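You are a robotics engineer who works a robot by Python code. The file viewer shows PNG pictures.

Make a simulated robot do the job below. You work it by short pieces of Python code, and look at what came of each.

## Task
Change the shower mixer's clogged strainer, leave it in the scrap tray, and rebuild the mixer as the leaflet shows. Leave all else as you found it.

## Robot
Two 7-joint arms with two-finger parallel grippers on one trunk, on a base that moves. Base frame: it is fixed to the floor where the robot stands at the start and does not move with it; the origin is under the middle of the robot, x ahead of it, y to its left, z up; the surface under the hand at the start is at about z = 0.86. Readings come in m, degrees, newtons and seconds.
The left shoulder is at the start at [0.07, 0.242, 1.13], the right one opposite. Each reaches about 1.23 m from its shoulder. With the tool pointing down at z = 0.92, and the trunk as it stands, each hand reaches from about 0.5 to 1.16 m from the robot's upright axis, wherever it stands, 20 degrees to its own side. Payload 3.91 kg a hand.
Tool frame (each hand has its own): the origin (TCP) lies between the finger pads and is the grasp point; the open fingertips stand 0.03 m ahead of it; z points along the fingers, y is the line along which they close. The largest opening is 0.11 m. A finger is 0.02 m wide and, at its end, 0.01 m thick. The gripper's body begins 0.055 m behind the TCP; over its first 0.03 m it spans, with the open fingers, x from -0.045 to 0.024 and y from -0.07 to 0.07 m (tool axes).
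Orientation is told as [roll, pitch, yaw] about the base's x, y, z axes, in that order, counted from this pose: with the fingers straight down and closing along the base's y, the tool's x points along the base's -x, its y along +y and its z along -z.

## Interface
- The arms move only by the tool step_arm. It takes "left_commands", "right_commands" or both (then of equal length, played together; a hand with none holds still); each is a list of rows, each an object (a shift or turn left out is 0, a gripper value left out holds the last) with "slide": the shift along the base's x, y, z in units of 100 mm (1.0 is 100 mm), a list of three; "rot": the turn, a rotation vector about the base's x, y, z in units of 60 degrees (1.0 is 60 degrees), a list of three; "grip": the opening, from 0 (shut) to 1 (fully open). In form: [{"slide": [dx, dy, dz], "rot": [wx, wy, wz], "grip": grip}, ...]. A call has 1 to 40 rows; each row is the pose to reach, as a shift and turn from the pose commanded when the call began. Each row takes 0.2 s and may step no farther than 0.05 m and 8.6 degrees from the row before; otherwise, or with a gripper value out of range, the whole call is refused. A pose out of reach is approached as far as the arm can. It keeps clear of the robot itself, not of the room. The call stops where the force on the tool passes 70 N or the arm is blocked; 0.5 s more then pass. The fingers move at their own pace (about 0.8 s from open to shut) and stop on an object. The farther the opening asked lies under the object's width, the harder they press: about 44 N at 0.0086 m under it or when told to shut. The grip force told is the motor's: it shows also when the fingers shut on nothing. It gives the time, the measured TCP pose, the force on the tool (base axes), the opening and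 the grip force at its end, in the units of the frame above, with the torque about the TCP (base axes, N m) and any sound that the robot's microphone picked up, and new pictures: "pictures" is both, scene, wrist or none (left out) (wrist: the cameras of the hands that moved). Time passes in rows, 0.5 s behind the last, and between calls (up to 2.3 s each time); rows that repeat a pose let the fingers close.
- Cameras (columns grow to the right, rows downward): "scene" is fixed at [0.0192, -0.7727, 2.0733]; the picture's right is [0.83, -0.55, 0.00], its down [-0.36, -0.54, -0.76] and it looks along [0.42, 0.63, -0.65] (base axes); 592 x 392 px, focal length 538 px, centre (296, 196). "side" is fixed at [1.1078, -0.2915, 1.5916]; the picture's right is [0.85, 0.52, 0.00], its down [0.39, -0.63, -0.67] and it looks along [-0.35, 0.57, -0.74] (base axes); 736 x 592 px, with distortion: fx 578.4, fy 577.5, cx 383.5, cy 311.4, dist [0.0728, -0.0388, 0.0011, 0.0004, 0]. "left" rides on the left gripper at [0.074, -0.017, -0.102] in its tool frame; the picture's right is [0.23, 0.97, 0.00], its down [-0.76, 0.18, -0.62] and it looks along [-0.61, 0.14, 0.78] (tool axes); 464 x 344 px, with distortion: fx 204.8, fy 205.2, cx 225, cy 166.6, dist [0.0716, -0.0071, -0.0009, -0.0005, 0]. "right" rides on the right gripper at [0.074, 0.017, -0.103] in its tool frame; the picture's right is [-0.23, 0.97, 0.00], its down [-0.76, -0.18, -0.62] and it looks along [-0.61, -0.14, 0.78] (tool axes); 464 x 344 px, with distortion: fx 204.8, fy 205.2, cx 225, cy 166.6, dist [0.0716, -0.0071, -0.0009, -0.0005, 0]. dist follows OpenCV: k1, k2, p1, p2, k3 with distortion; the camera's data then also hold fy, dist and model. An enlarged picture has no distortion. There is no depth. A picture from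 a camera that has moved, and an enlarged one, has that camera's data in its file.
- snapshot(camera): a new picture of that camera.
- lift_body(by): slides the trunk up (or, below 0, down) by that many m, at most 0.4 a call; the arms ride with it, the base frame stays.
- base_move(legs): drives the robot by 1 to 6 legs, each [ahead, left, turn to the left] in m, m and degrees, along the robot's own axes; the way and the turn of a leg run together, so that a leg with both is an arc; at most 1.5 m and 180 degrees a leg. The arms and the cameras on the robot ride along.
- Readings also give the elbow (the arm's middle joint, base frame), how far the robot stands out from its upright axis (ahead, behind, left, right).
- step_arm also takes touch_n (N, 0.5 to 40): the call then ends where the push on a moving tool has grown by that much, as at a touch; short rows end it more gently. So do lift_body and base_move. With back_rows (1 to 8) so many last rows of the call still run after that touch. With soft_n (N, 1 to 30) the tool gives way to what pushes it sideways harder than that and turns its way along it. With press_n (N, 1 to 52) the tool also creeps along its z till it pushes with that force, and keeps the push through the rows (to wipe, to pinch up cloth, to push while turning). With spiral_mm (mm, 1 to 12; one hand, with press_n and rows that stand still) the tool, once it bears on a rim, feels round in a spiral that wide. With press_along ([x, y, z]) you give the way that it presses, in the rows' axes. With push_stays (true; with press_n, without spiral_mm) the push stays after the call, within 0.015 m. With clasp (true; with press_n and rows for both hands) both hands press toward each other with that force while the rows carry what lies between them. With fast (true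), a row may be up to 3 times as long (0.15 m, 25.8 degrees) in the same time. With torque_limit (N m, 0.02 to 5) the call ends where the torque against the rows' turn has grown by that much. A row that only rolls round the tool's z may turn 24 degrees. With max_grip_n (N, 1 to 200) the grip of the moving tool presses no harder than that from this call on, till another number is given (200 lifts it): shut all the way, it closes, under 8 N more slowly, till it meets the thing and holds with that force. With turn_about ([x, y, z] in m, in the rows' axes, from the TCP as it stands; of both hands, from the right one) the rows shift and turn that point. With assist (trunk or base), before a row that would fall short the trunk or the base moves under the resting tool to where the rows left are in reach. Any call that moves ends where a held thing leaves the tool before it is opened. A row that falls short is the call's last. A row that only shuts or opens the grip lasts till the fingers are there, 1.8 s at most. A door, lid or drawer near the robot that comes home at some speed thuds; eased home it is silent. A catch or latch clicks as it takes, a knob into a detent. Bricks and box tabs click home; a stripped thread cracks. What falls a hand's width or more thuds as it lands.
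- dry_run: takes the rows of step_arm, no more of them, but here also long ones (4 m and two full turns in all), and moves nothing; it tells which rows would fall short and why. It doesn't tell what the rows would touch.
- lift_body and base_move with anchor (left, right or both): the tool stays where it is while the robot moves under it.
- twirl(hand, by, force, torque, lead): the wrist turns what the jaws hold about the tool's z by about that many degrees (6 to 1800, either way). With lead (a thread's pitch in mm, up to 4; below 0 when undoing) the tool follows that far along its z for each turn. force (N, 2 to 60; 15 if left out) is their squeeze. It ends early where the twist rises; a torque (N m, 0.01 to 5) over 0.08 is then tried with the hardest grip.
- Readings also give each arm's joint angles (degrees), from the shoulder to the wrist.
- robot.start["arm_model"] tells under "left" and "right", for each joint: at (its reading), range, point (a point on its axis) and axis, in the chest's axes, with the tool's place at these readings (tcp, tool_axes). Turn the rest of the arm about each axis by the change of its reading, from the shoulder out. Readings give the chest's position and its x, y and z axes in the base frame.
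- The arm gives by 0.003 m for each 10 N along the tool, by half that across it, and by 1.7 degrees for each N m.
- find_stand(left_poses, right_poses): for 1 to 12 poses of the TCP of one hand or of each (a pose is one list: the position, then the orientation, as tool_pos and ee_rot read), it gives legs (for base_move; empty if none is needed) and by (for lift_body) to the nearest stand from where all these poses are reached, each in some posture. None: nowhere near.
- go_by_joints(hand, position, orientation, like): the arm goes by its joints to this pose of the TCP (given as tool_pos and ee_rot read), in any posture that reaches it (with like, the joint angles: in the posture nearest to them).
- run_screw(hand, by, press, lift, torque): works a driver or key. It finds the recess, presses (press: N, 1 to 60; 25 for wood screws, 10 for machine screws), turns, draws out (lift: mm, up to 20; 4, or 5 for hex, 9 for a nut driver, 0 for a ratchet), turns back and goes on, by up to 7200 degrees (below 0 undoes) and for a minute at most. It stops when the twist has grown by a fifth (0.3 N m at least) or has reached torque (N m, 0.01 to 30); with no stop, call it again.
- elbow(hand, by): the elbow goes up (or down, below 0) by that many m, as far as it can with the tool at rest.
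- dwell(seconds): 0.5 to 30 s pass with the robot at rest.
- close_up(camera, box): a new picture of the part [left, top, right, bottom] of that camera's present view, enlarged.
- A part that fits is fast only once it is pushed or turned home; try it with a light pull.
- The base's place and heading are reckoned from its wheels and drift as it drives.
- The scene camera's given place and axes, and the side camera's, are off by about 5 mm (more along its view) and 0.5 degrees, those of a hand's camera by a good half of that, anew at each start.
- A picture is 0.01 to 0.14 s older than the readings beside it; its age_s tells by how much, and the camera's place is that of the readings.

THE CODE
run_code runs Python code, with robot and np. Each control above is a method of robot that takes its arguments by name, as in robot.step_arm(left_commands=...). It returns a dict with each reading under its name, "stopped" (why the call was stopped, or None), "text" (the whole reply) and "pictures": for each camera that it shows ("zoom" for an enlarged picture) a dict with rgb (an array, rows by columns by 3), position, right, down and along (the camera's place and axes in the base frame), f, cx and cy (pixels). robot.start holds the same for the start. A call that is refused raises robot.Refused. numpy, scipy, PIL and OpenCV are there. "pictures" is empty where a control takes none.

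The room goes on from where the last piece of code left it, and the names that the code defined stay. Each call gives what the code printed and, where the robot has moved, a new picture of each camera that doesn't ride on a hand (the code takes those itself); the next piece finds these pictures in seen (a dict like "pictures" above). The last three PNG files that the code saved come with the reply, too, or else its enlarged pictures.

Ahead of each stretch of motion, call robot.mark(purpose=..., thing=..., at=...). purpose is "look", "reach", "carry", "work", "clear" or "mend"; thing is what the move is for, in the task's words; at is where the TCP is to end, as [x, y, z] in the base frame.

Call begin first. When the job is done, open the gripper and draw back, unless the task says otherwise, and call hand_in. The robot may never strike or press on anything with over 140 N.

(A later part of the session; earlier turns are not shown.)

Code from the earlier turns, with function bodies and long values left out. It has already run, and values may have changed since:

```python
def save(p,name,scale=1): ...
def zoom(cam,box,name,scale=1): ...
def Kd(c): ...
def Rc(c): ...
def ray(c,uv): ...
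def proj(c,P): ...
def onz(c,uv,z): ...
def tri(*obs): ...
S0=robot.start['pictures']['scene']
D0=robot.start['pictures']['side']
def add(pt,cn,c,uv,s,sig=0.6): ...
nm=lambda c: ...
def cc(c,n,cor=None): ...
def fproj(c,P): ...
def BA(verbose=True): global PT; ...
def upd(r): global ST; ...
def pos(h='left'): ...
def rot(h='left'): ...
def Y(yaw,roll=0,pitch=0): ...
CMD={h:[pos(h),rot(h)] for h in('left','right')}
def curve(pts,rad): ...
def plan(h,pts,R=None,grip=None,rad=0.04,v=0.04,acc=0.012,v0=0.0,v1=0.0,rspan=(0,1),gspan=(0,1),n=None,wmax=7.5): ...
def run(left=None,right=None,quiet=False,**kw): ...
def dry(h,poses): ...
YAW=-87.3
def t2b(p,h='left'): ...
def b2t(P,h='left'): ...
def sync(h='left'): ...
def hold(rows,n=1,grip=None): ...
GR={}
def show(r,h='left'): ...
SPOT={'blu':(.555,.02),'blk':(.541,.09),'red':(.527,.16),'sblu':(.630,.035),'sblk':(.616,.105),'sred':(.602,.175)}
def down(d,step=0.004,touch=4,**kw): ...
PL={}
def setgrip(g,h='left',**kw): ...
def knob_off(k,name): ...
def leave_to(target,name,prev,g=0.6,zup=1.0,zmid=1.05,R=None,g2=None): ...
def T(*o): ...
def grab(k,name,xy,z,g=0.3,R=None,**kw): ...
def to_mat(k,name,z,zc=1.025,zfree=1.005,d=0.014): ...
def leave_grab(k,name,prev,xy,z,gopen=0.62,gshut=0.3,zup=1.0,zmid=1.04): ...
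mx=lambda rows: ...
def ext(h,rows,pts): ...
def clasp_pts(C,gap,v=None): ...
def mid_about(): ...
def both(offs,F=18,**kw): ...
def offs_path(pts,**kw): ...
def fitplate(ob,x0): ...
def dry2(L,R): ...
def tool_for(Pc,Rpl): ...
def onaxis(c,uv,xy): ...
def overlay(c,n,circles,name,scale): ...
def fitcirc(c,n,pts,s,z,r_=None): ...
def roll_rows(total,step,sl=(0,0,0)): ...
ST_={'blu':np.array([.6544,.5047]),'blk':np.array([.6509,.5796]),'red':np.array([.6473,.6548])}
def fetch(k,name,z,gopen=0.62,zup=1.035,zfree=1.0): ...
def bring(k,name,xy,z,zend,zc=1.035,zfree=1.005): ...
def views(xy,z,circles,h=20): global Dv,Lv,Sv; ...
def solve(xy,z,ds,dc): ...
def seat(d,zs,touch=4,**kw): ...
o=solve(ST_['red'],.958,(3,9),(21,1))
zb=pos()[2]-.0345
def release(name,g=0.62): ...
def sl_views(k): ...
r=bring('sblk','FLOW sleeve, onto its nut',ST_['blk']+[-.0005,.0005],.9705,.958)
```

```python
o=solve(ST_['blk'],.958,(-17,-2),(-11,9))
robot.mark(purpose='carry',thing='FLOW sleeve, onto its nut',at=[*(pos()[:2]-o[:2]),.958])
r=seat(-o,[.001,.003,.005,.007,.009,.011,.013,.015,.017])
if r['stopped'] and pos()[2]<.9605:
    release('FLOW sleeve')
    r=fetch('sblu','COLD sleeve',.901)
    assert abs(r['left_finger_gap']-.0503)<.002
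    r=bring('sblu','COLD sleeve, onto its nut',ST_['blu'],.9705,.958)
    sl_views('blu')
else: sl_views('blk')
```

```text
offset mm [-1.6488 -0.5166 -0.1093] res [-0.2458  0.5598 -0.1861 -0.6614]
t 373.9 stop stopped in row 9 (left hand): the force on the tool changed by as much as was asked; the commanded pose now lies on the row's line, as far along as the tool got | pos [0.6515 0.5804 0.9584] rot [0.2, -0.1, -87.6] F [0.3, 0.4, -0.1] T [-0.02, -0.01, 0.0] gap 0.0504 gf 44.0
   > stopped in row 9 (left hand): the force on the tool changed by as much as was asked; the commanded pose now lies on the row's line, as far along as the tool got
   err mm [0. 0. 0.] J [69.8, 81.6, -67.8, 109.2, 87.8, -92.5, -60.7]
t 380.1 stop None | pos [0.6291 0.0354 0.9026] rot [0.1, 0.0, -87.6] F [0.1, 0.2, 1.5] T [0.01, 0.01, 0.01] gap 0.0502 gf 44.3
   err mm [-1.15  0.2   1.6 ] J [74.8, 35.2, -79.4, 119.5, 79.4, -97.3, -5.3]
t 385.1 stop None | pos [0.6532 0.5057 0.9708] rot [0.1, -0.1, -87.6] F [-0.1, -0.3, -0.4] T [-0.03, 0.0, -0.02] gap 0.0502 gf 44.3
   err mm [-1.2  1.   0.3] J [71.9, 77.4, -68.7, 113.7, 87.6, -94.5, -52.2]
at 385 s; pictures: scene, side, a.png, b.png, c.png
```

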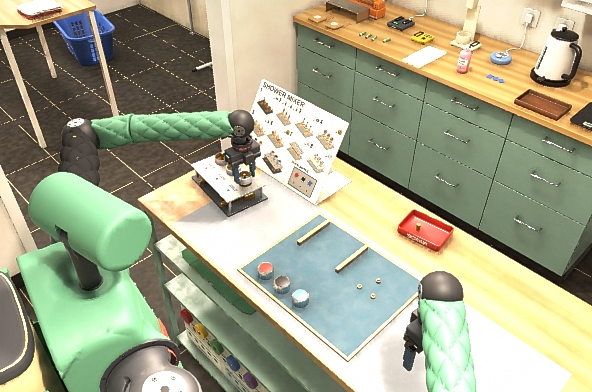

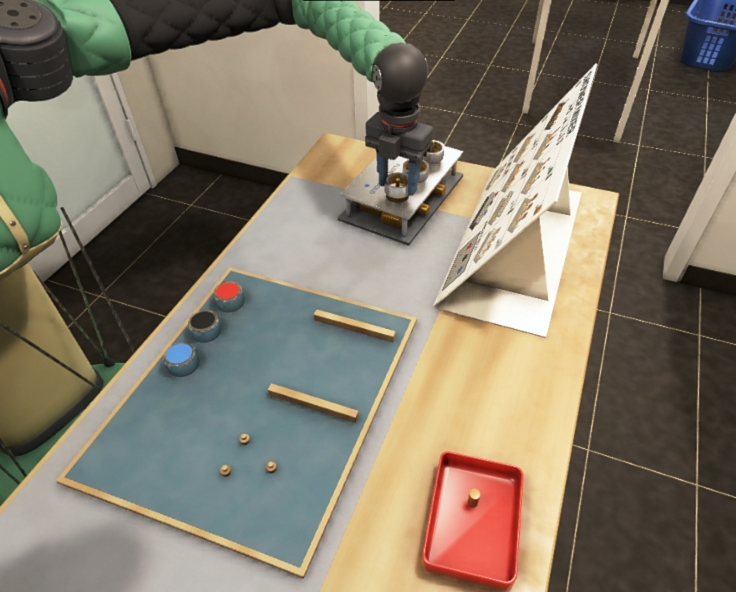

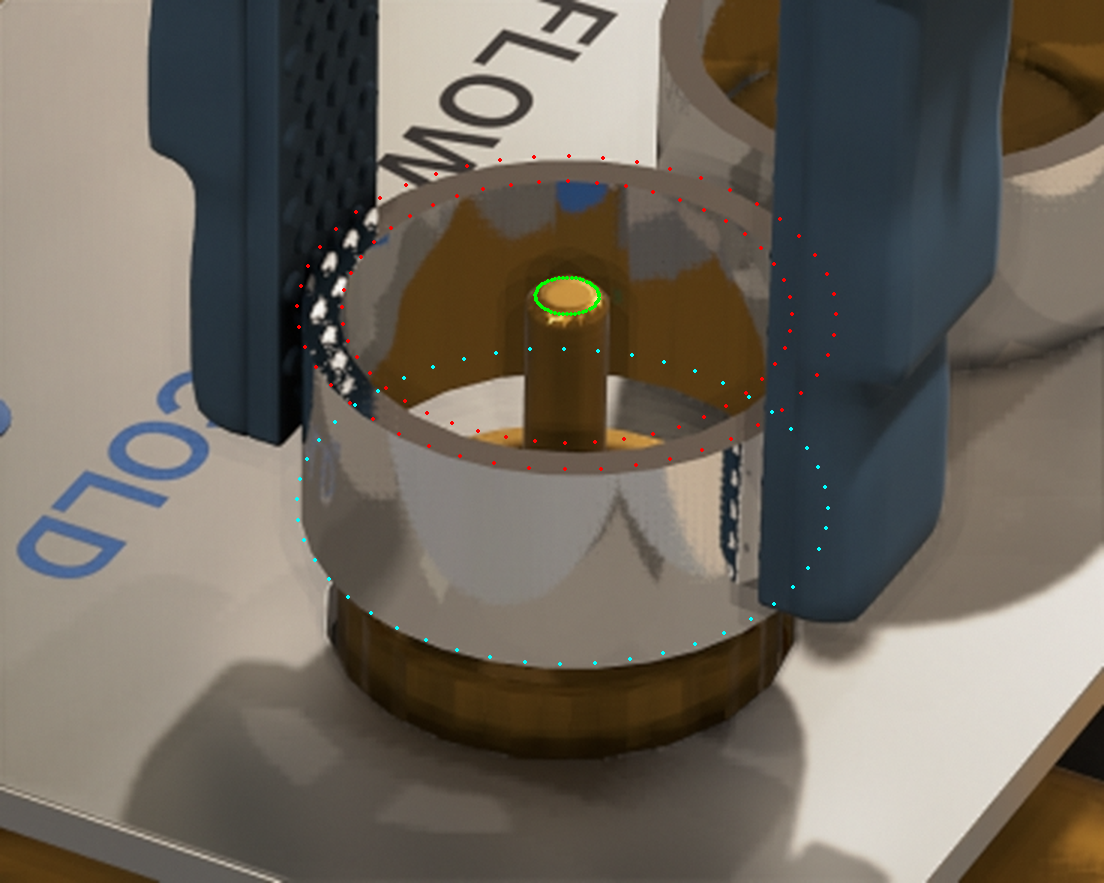

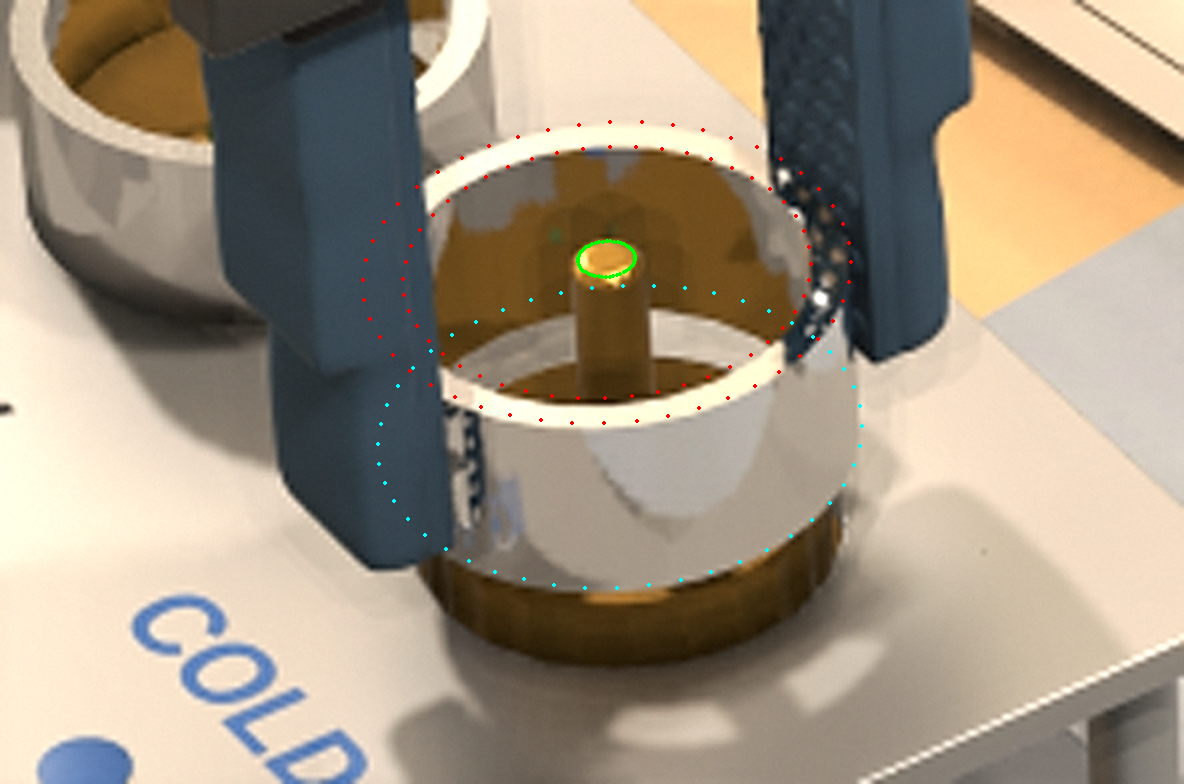

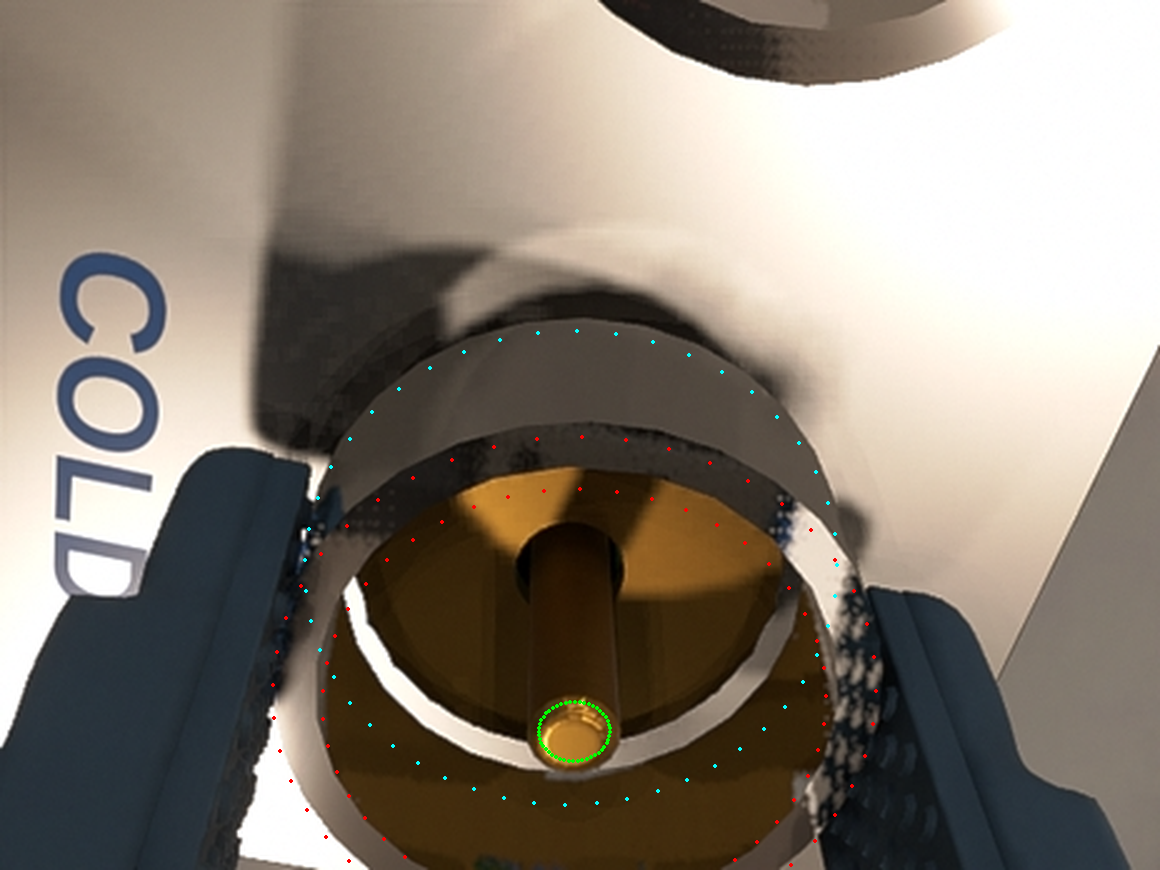

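```python
o=solve(ST_['blu'],.958,(2,4),(1,3))
robot.mark(purpose='carry',thing='COLD sleeve, onto its nut',at=[*(pos()[:2]-o[:2]),.958])
r=seat(-o,[.002,.005,.007,.009,.011,.013,.015,.017])
def kn_views(k):
    zt=pos()[2]-.0068;c=ST_[k]
    views(c,.97,[([*c,zt],.0185,'yellow'),([*c,zt-.028],.0232,'cyan'),([*c,.9453],.0255,'lime')])
if r['stopped'] and pos()[2]<.9612:
    release('COLD sleeve')
    r=fetch('red','red HOT knob',.901,gopen=.6)
    assert abs(r['left_finger_gap']-.046)<.002
    r=bring('red','red HOT knob, onto its stem',ST_['red'],.9995,.981,zc=1.055,zfree=1.02)
    kn_views('red')
else: sl_views('blu')
```

```text
offset mm [ 0.1435  0.1274 -0.5022] res [-0.1186  0.2766 -0.1035 -0.3239]
t 387.1 stop stopped in row 7 (left hand): the force on the tool changed by as much as was asked; the commanded pose now lies on the row's line, as far along as the tool got | pos [0.6537 0.505  0.9594] rot [0.0, -0.1, -87.6] F [-0.4, -0.1, -0.8] T [0.02, -0.01, -0.02] gap 0.0502 gf 43.8
   > stopped in row 7 (left hand): the force on the tool changed by as much as was asked; the commanded pose now lies on the row's line, as far along as the tool got
   err mm [0. 0. 0.] J [71.0, 77.4, -68.9, 113.7, 87.0, -93.5, -52.2]
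t 392.4 stop None | pos [0.5263 0.1586 0.9016] rot [-0.1, 0.2, -87.5] F [0.0, -0.4, 2.8] T [0.0, 0.02, -0.03] gap 0.0459 gf 44.0
   err mm [-0.9  -1.45  0.6 ] J [69.5, 51.9, -75.9, 135.9, 79.2, -97.3, -5.8]
t 397.6 stop None | pos [0.6474 0.6552 0.999 ] rot [-0.1, 0.1, -87.5] F [0.3, 1.7, -1.0] T [-0.01, 0.03, 0.02] gap 0.0459 gf 44.1
   err mm [ 0.1  0.4 -0.5] J [67.4, 84.2, -61.7, 103.4, 89.1, -95.9, -68.9]
at 398 s; pictures: scene, side, a.png, b.png, c.png
```

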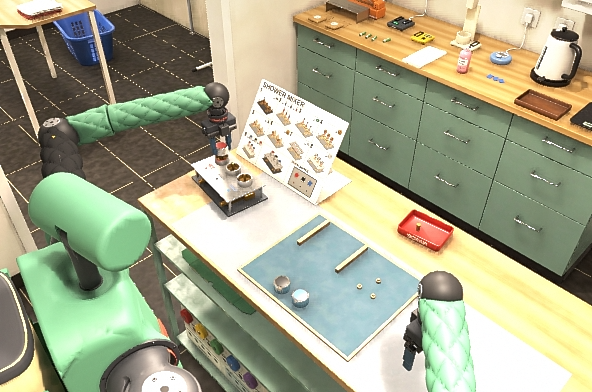

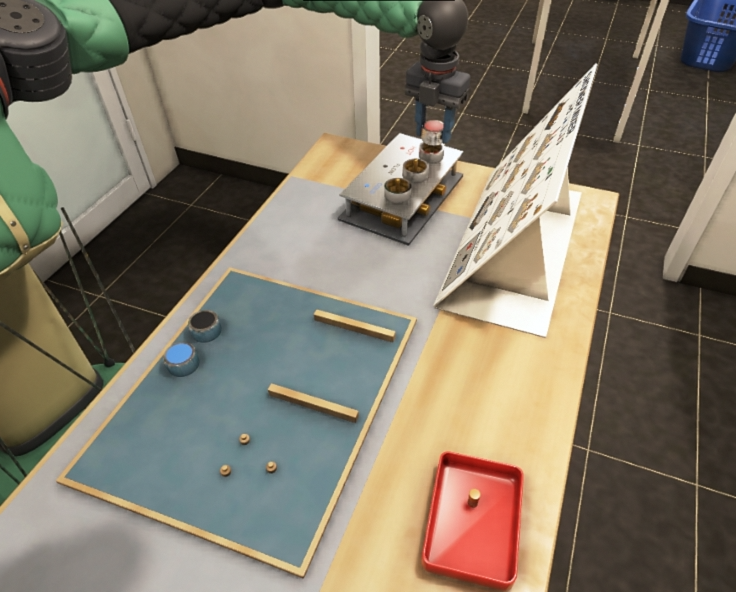

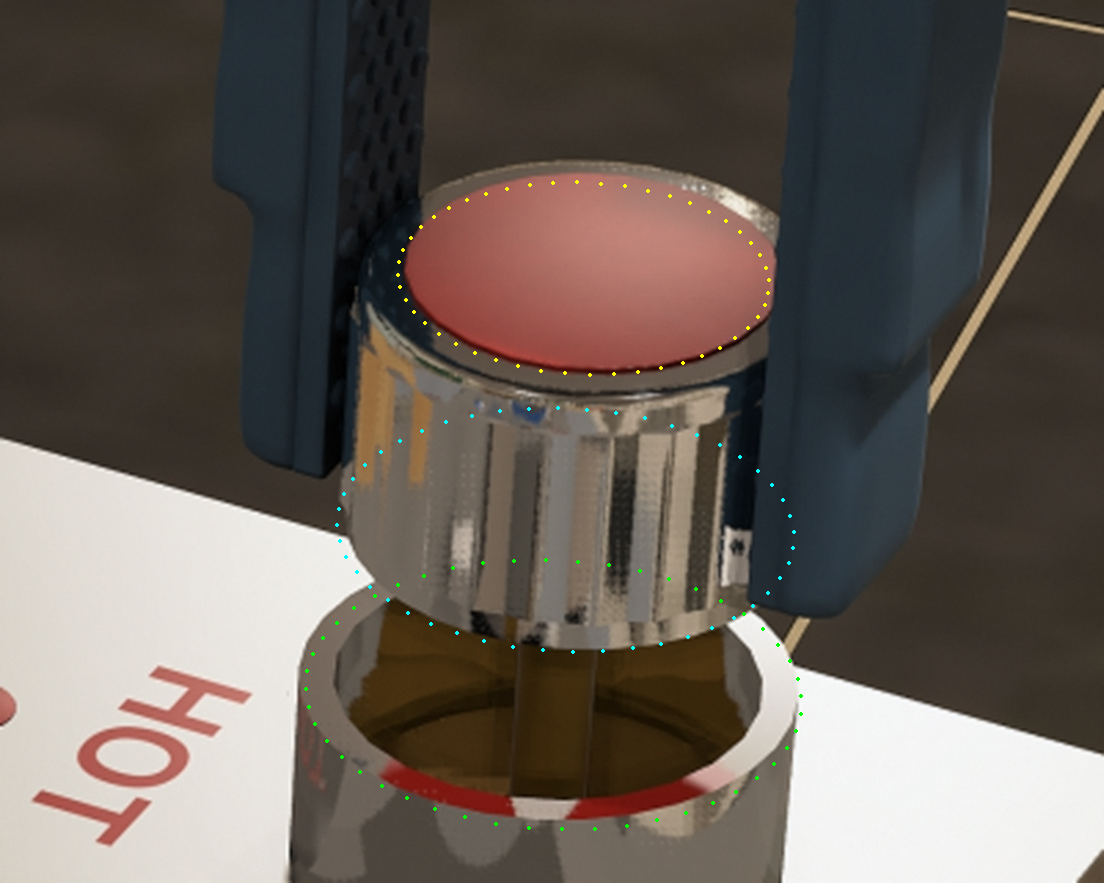

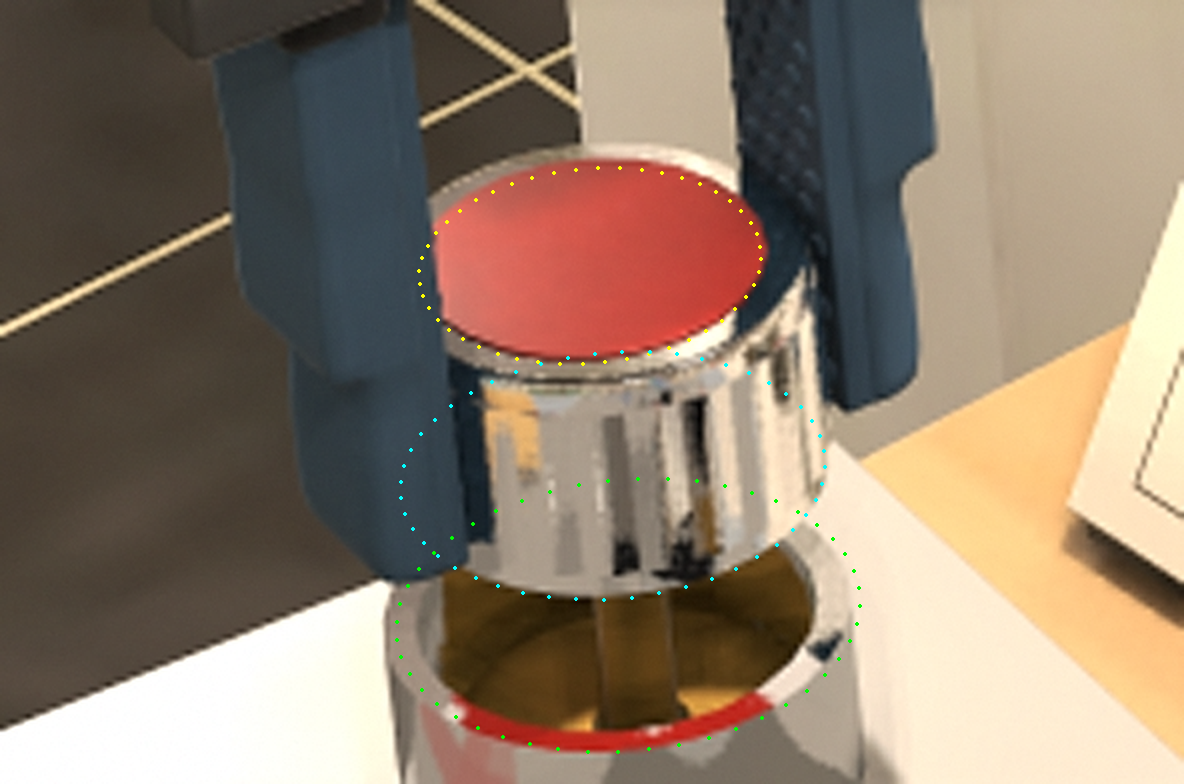

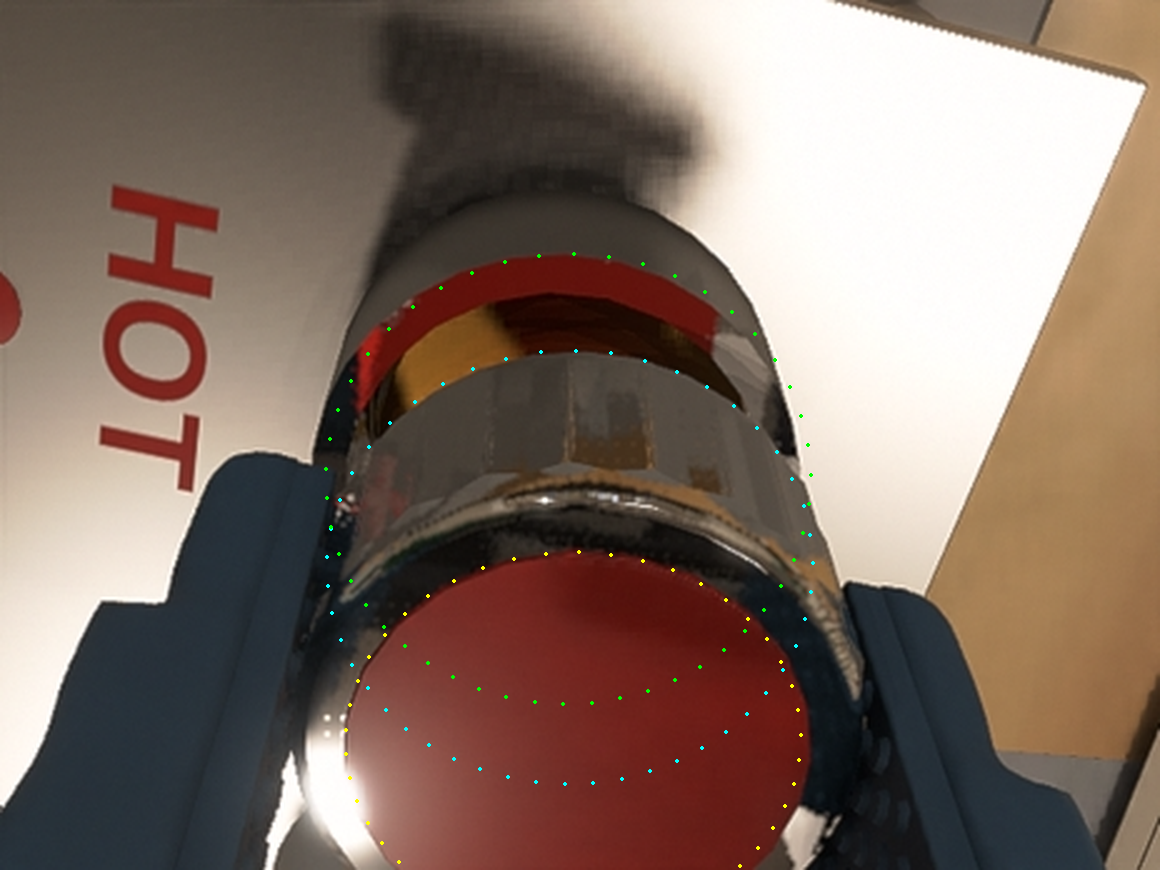

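```python
o=solve(ST_['red'],.992,(8,-6),(2,-7))
robot.mark(purpose='carry',thing='red HOT knob, onto its stem',at=[*(pos()[:2]-o[:2]),.981])
r=seat(-o,[.001,.003,.005,.007,.009,.011,.013,.015,.017,.019,.021],touch=5)
kn_views('red')
```

```text
offset mm [0.5516 0.5361 0.4962] res [-0.2745  0.6035 -0.1664 -0.7346]
t 400.7 stop stopped in row 11 (left hand): the force on the tool changed by as much as was asked; the commanded pose now lies on the row's line, as far along as the tool got | pos [0.647  0.6525 0.9807] rot [0.0, 0.1, -87.5] F [0.8, -1.4, 2.9] T [-0.05, -0.01, 0.0] gap 0.0459 gf 43.9
   > heard: snap
   > stopped in row 11 (left hand): the force on the tool changed by as much as was asked; the commanded pose now lies on the row's line, as far along as the tool got
   err mm [0. 0. 0.] J [66.0, 84.3, -62.2, 103.6, 88.6, -94.0, -68.8]
at 401 s; pictures: scene, side, a.png, b.png, c.png
```

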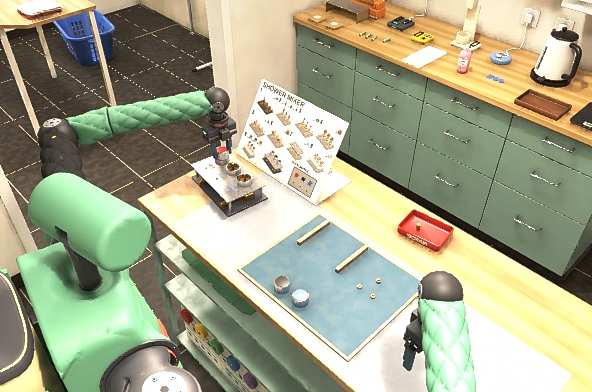

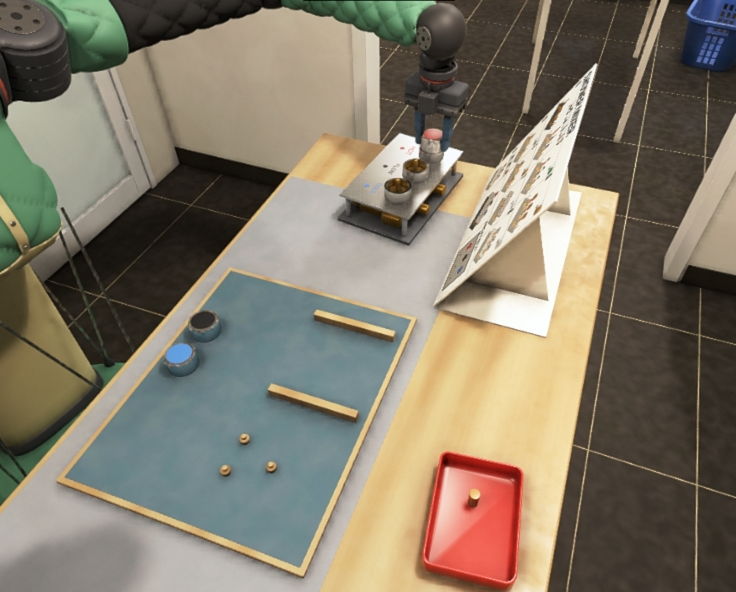

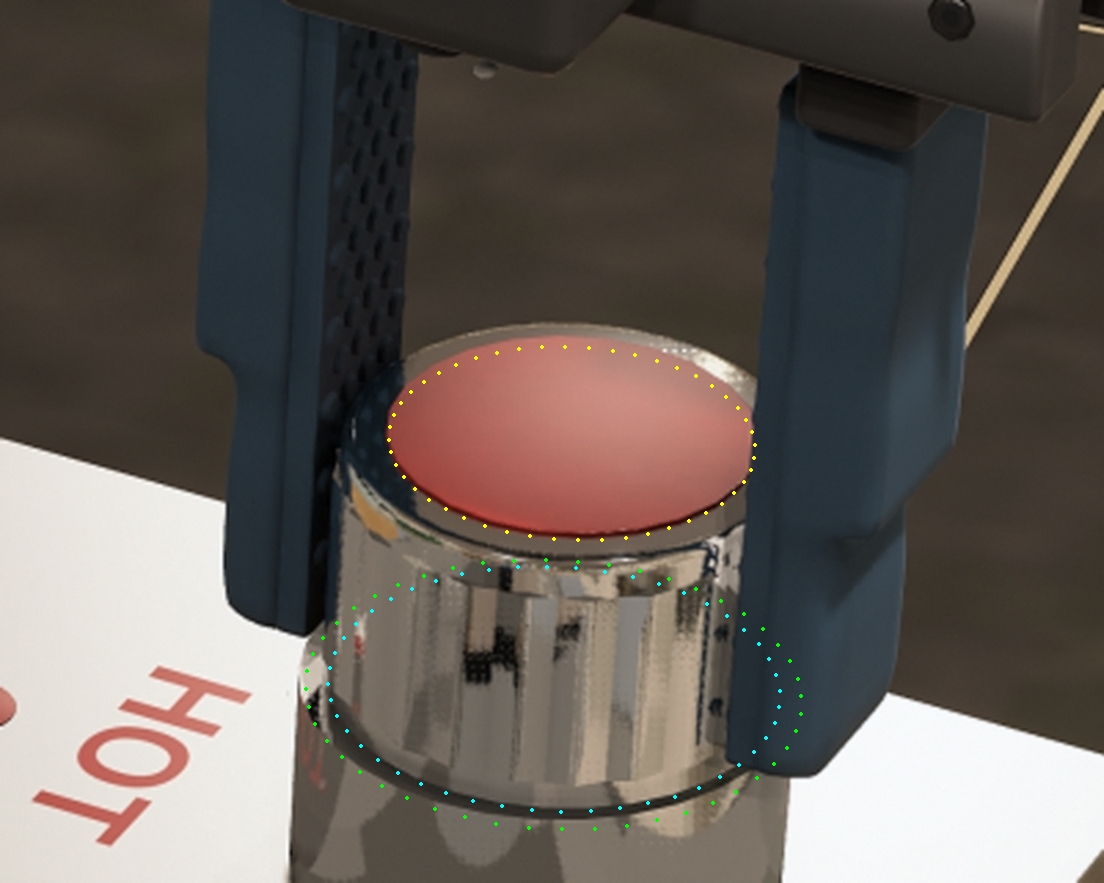

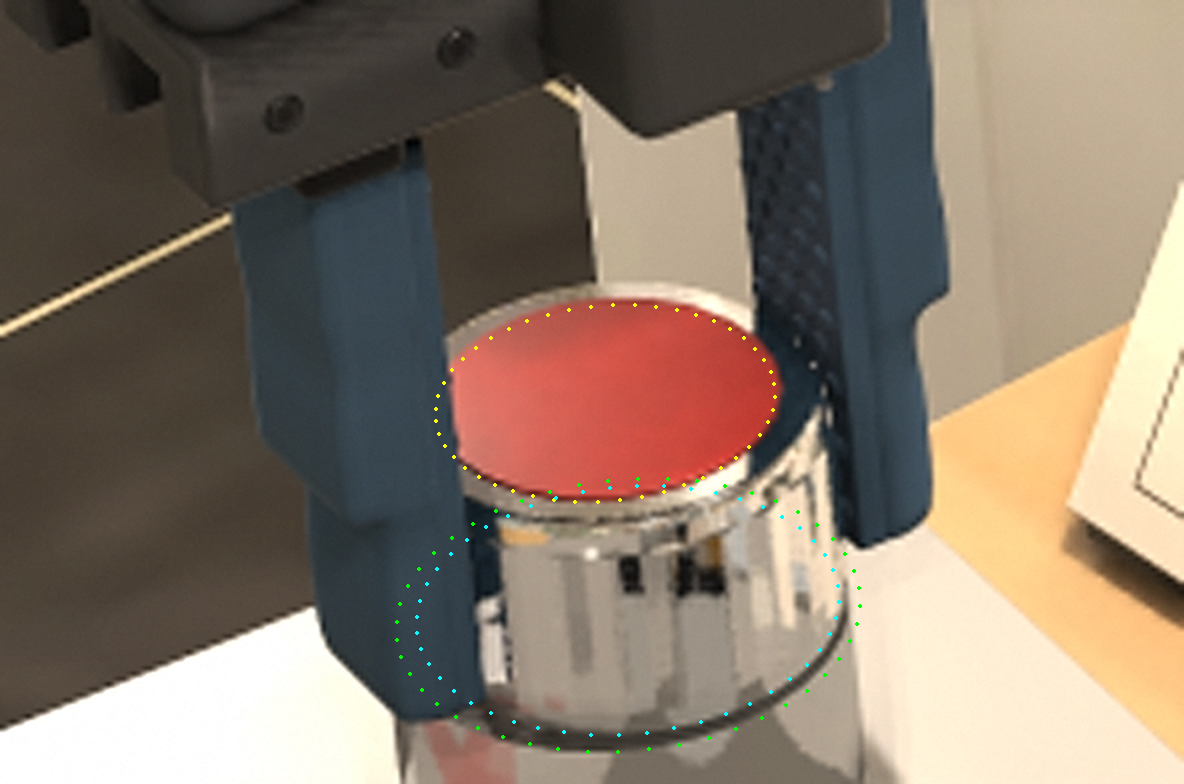

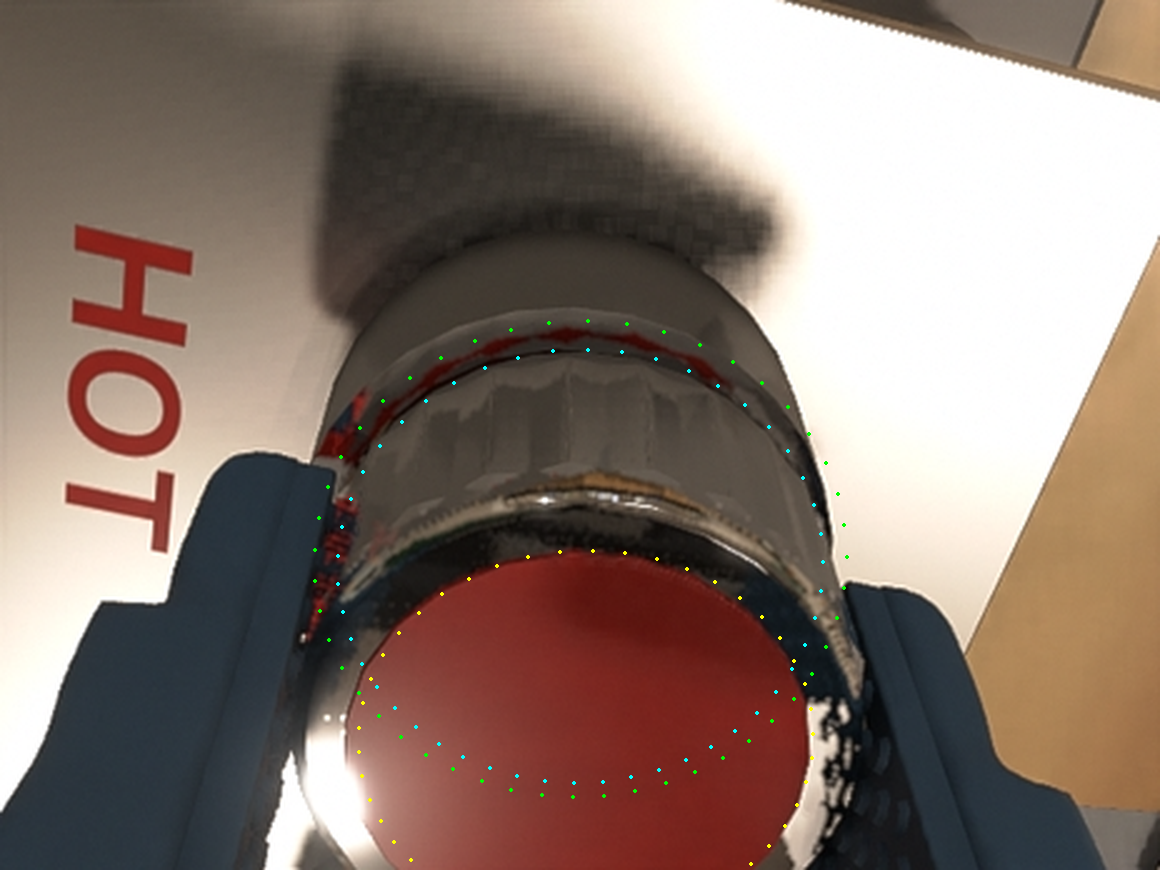

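```python
def tug(name):
    robot.mark(purpose='work',thing=name+', try it with a light pull',at=list(pos()))
    z0=pos()[2]
    r=run(left=[{'slide':[0,0,z*.01]} for z in(.7,1.4,2.1,2.8)],touch_n=5)
    return r
r=tug('red HOT knob')
if 'pop' not in r['text'] and (r['stopped'] or r['left_contact_force'][2]<-2):
    release('red HOT knob',.6)
    r=fetch('blk','black FLOW knob',.901,gopen=.6,zup=1.055,zfree=1.015)
    assert abs(r['left_finger_gap']-.046)<.002
    r=bring('blk','black FLOW knob, onto its stem',ST_['blk'],.9995,.981,zc=1.055,zfree=1.02)
    kn_views('blk')
```

```text
t 402.3 stop stopped in row 4 (left hand): the force on the tool changed by as much as was asked; the commanded pose now lies on the row's line, as far along as the tool got | pos [0.6469 0.6523 0.9807] rot [0.0, 0.2, -87.5] F [1.1, 1.2, 0.0] T [0.12, -0.04, -0.05] gap 0.0459 gf 43.8
   > stopped in row 4 (left hand): the force on the tool changed by as much as was asked; the commanded pose now lies on the row's line, as far along as the tool got
   err mm [0. 0. 0.] J [66.0, 84.3, -62.2, 103.8, 88.4, -94.1, -68.7]
t 408.5 stop None | pos [0.5382 0.0905 0.9002] rot [0.1, 0.0, -87.5] F [-0.3, 0.1, 0.0] T [0.03, 0.01, 0.02] gap 0.046 gf 43.6
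   err mm [-1.9   0.35 -0.8 ] J [72.6, 43.4, -79.8, 132.6, 78.9, -97.0, -0.1]
t 413.6 stop None | pos [0.6495 0.5808 0.9986] rot [0.1, 0.0, -87.5] F [0.8, 0.5, -0.2] T [0.01, 0.02, 0.01] gap 0.046 gf 44.8
   err mm [-1.4  1.2 -0.9] J [70.9, 81.4, -65.0, 109.2, 89.1, -96.3, -60.4]
at 414 s; pictures: scene, side, a.png, b.png, c.png
```

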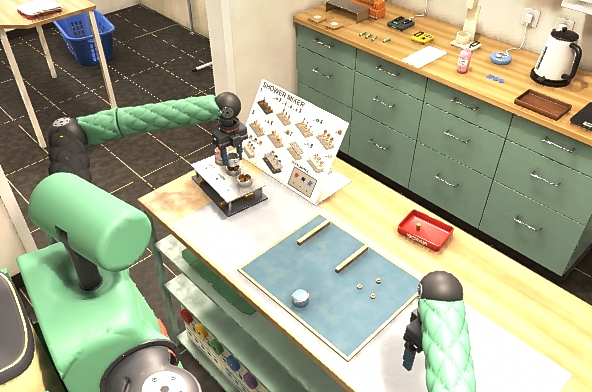

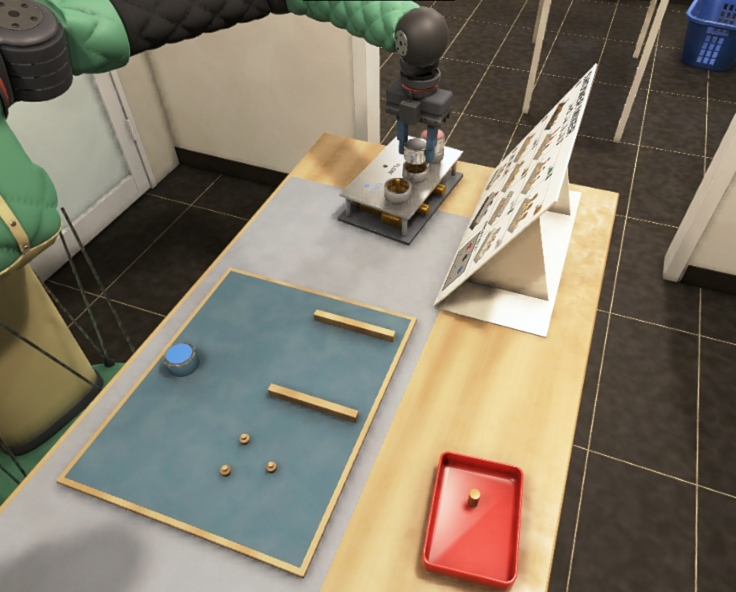

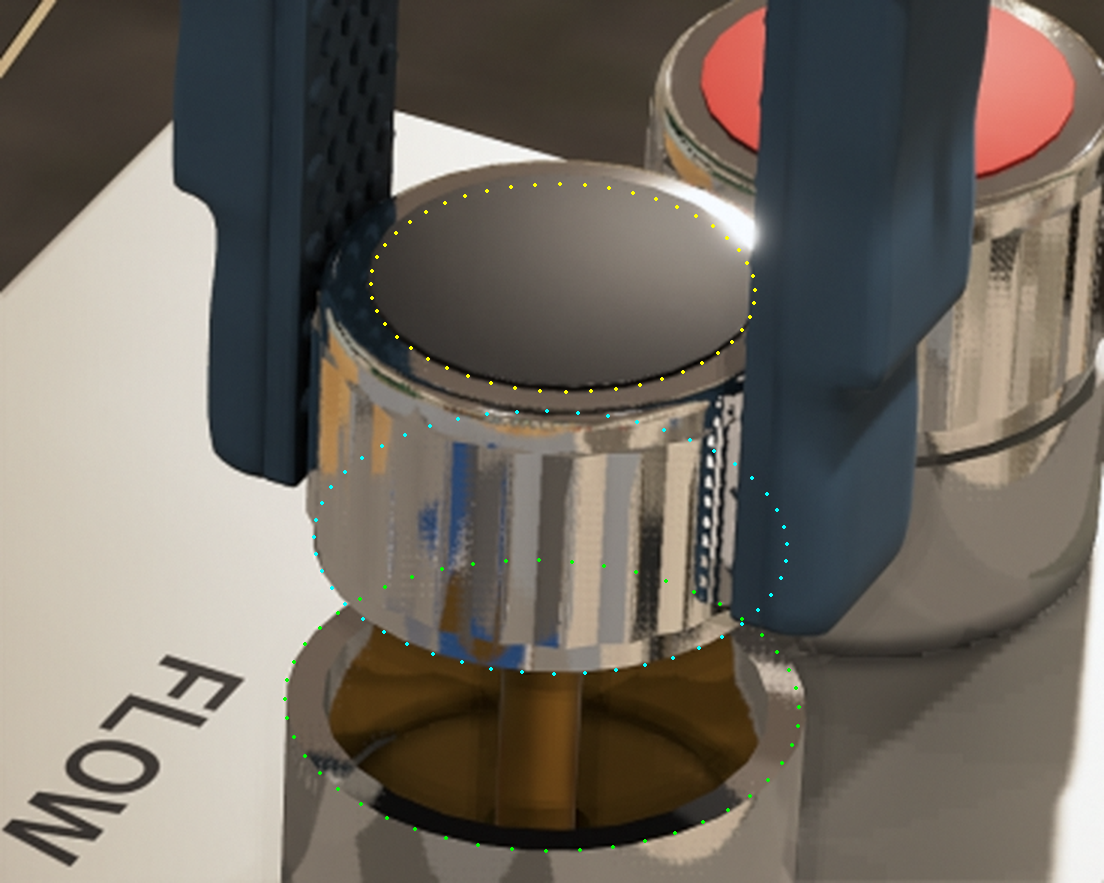

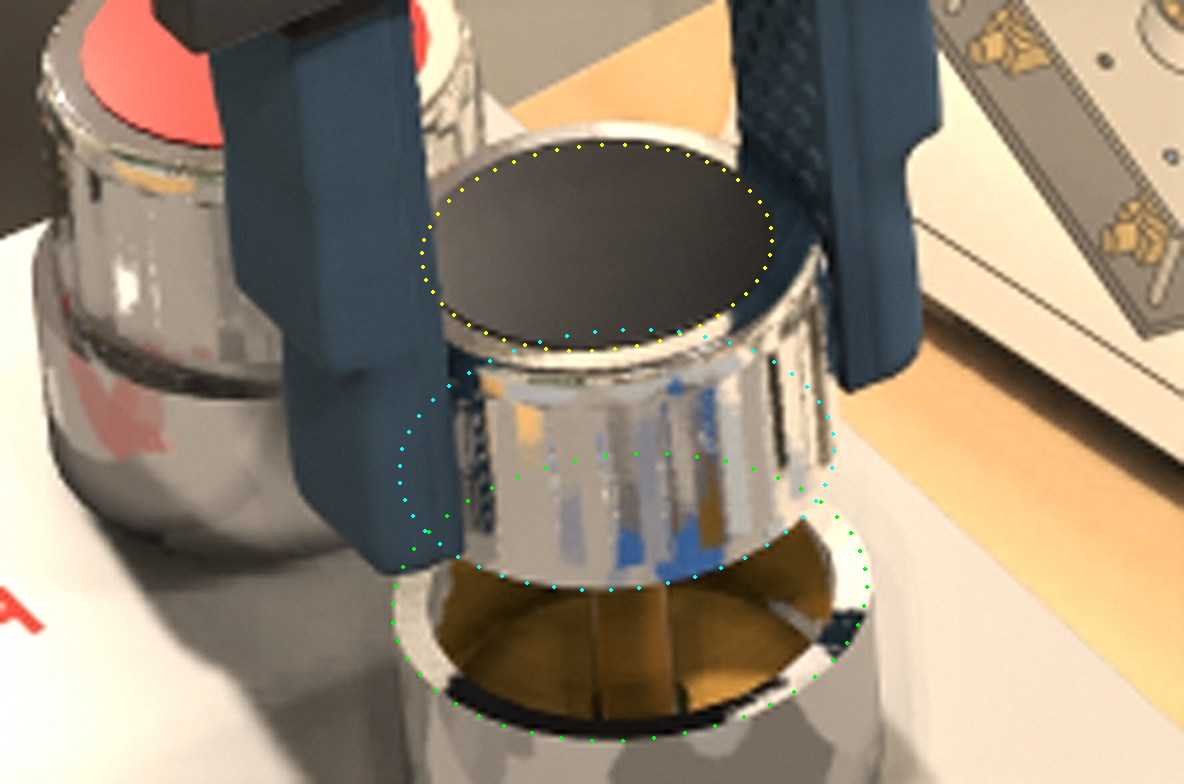

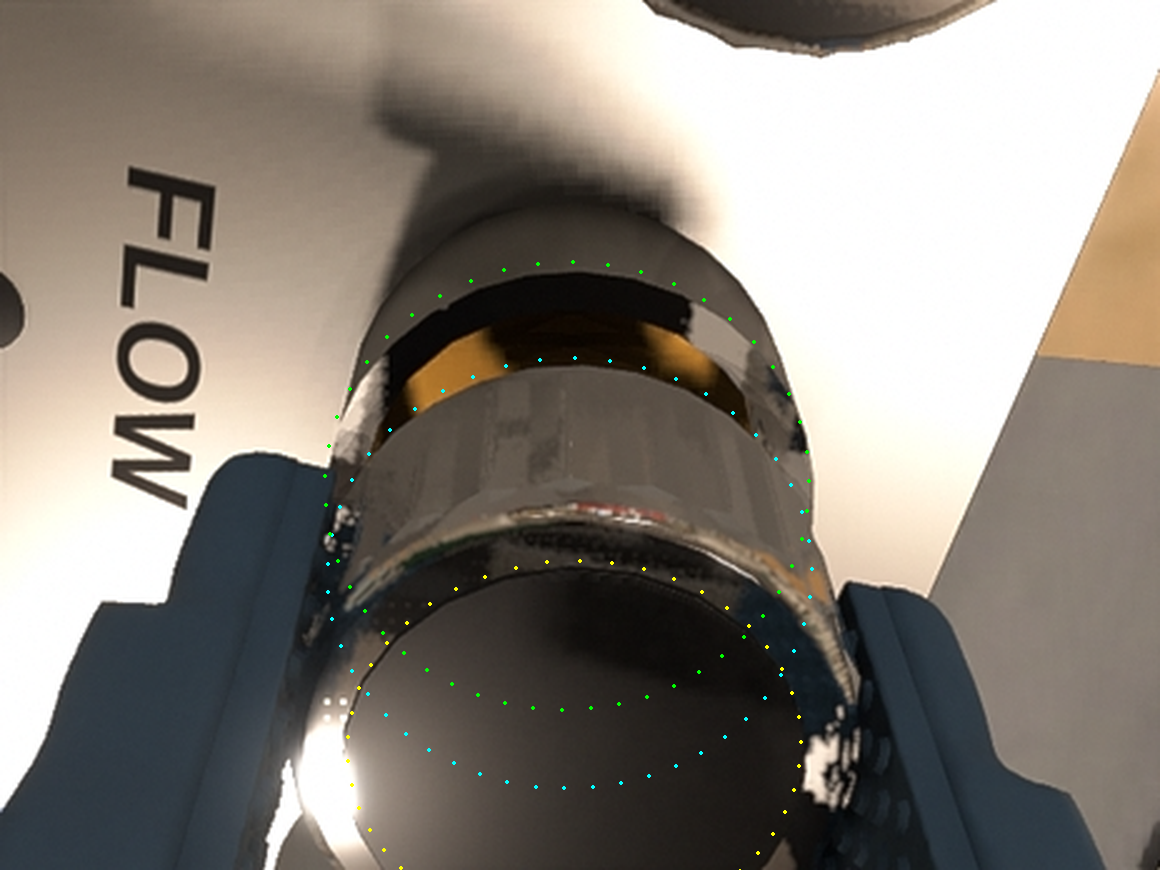

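```python
o=solve(ST_['blk'],.992,(-1,-5),(-1,-4))
robot.mark(purpose='carry',thing='black FLOW knob, onto its stem',at=[*(pos()[:2]-o[:2]),.981])
r=seat(-o,[.002,.004,.006,.008,.011,.014,.016,.018,.020,.022],touch=6)
if 'snap' in r['text']:
    r=tug('black FLOW knob')
    assert 'pop' not in r['text'] and (r['stopped'] or r['left_contact_force'][2]<-2)
    release('black FLOW knob',.6)
    r=fetch('blu','blue COLD knob',.9012,gopen=.6,zup=1.055,zfree=1.015)
    assert abs(r['left_finger_gap']-.046)<.002
    r=bring('blu','blue COLD knob, onto its stem',ST_['blu'],.9995,.981,zc=1.055,zfree=1.02)
    kn_views('blu')
else: kn_views('blk')
```

```text
offset mm [-0.095  -0.0592  0.5648] res [ 0.0961 -0.216   0.0679  0.2611]
t 416.4 stop stopped in row 10 (left hand): the force on the tool changed by as much as was asked; the commanded pose now lies on the row's line, as far along as the tool got | pos [0.6497 0.5795 0.9825] rot [0.0, 0.0, -87.5] F [-3.4, 0.3, 2.6] T [0.03, 0.05, -0.01] gap 0.046 gf 44.2
   > heard: snap
   > stopped in row 10 (left hand): the force on the tool changed by as much as was asked; the commanded pose now lies on the row's line, as far along as the tool got
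   err mm [0. 0. 0.] J [69.5, 81.4, -65.5, 109.1, 88.3, -94.7, -60.4]
t 418.1 stop stopped in row 4 (left hand): the force on the tool changed by as much as was asked; the commanded pose now lies on the row's line, as far along as the tool got | pos [0.6498 0.5795 0.9825] rot [0.0, 0.0, -87.5] F [-2.1, -1.0, -0.1] T [0.07, 0.08, 0.05] gap 0.046 gf 43.7
   > stopped in row 4 (left hand): the force on the tool changed by as much as was asked; the commanded pose now lies on the row's line, as far along as the tool got
   err mm [0. 0. 0.] J [69.5, 81.4, -65.4, 109.2, 88.3, -94.7, -60.5]
t 424.6 stop None | pos [0.556  0.0196 0.9027] rot [0.1, 0.0, -87.4] F [-0.4, 0.0, 0.3] T [-0.02, 0.0, 0.0] gap 0.0459 gf 43.7
   err mm [0.8  0.05 1.5 ] J [76.6, 34.8, -83.6, 127.5, 79.9, -95.5, 4.1]
t 429.4 stop None | pos [0.6539 0.5039 0.9997] rot [0.1, 0.0, -87.4] F [-0.9, -0.6, -0.1] T [-0.01, -0.01, 0.03] gap 0.0459 gf 44.6
   err mm [-0.5 -0.8  0.2] J [77.3, 77.4, -71.3, 113.5, 89.7, -96.5, -51.9]
at 429 s; pictures: scene, side, a.png, b.png, c.png
```

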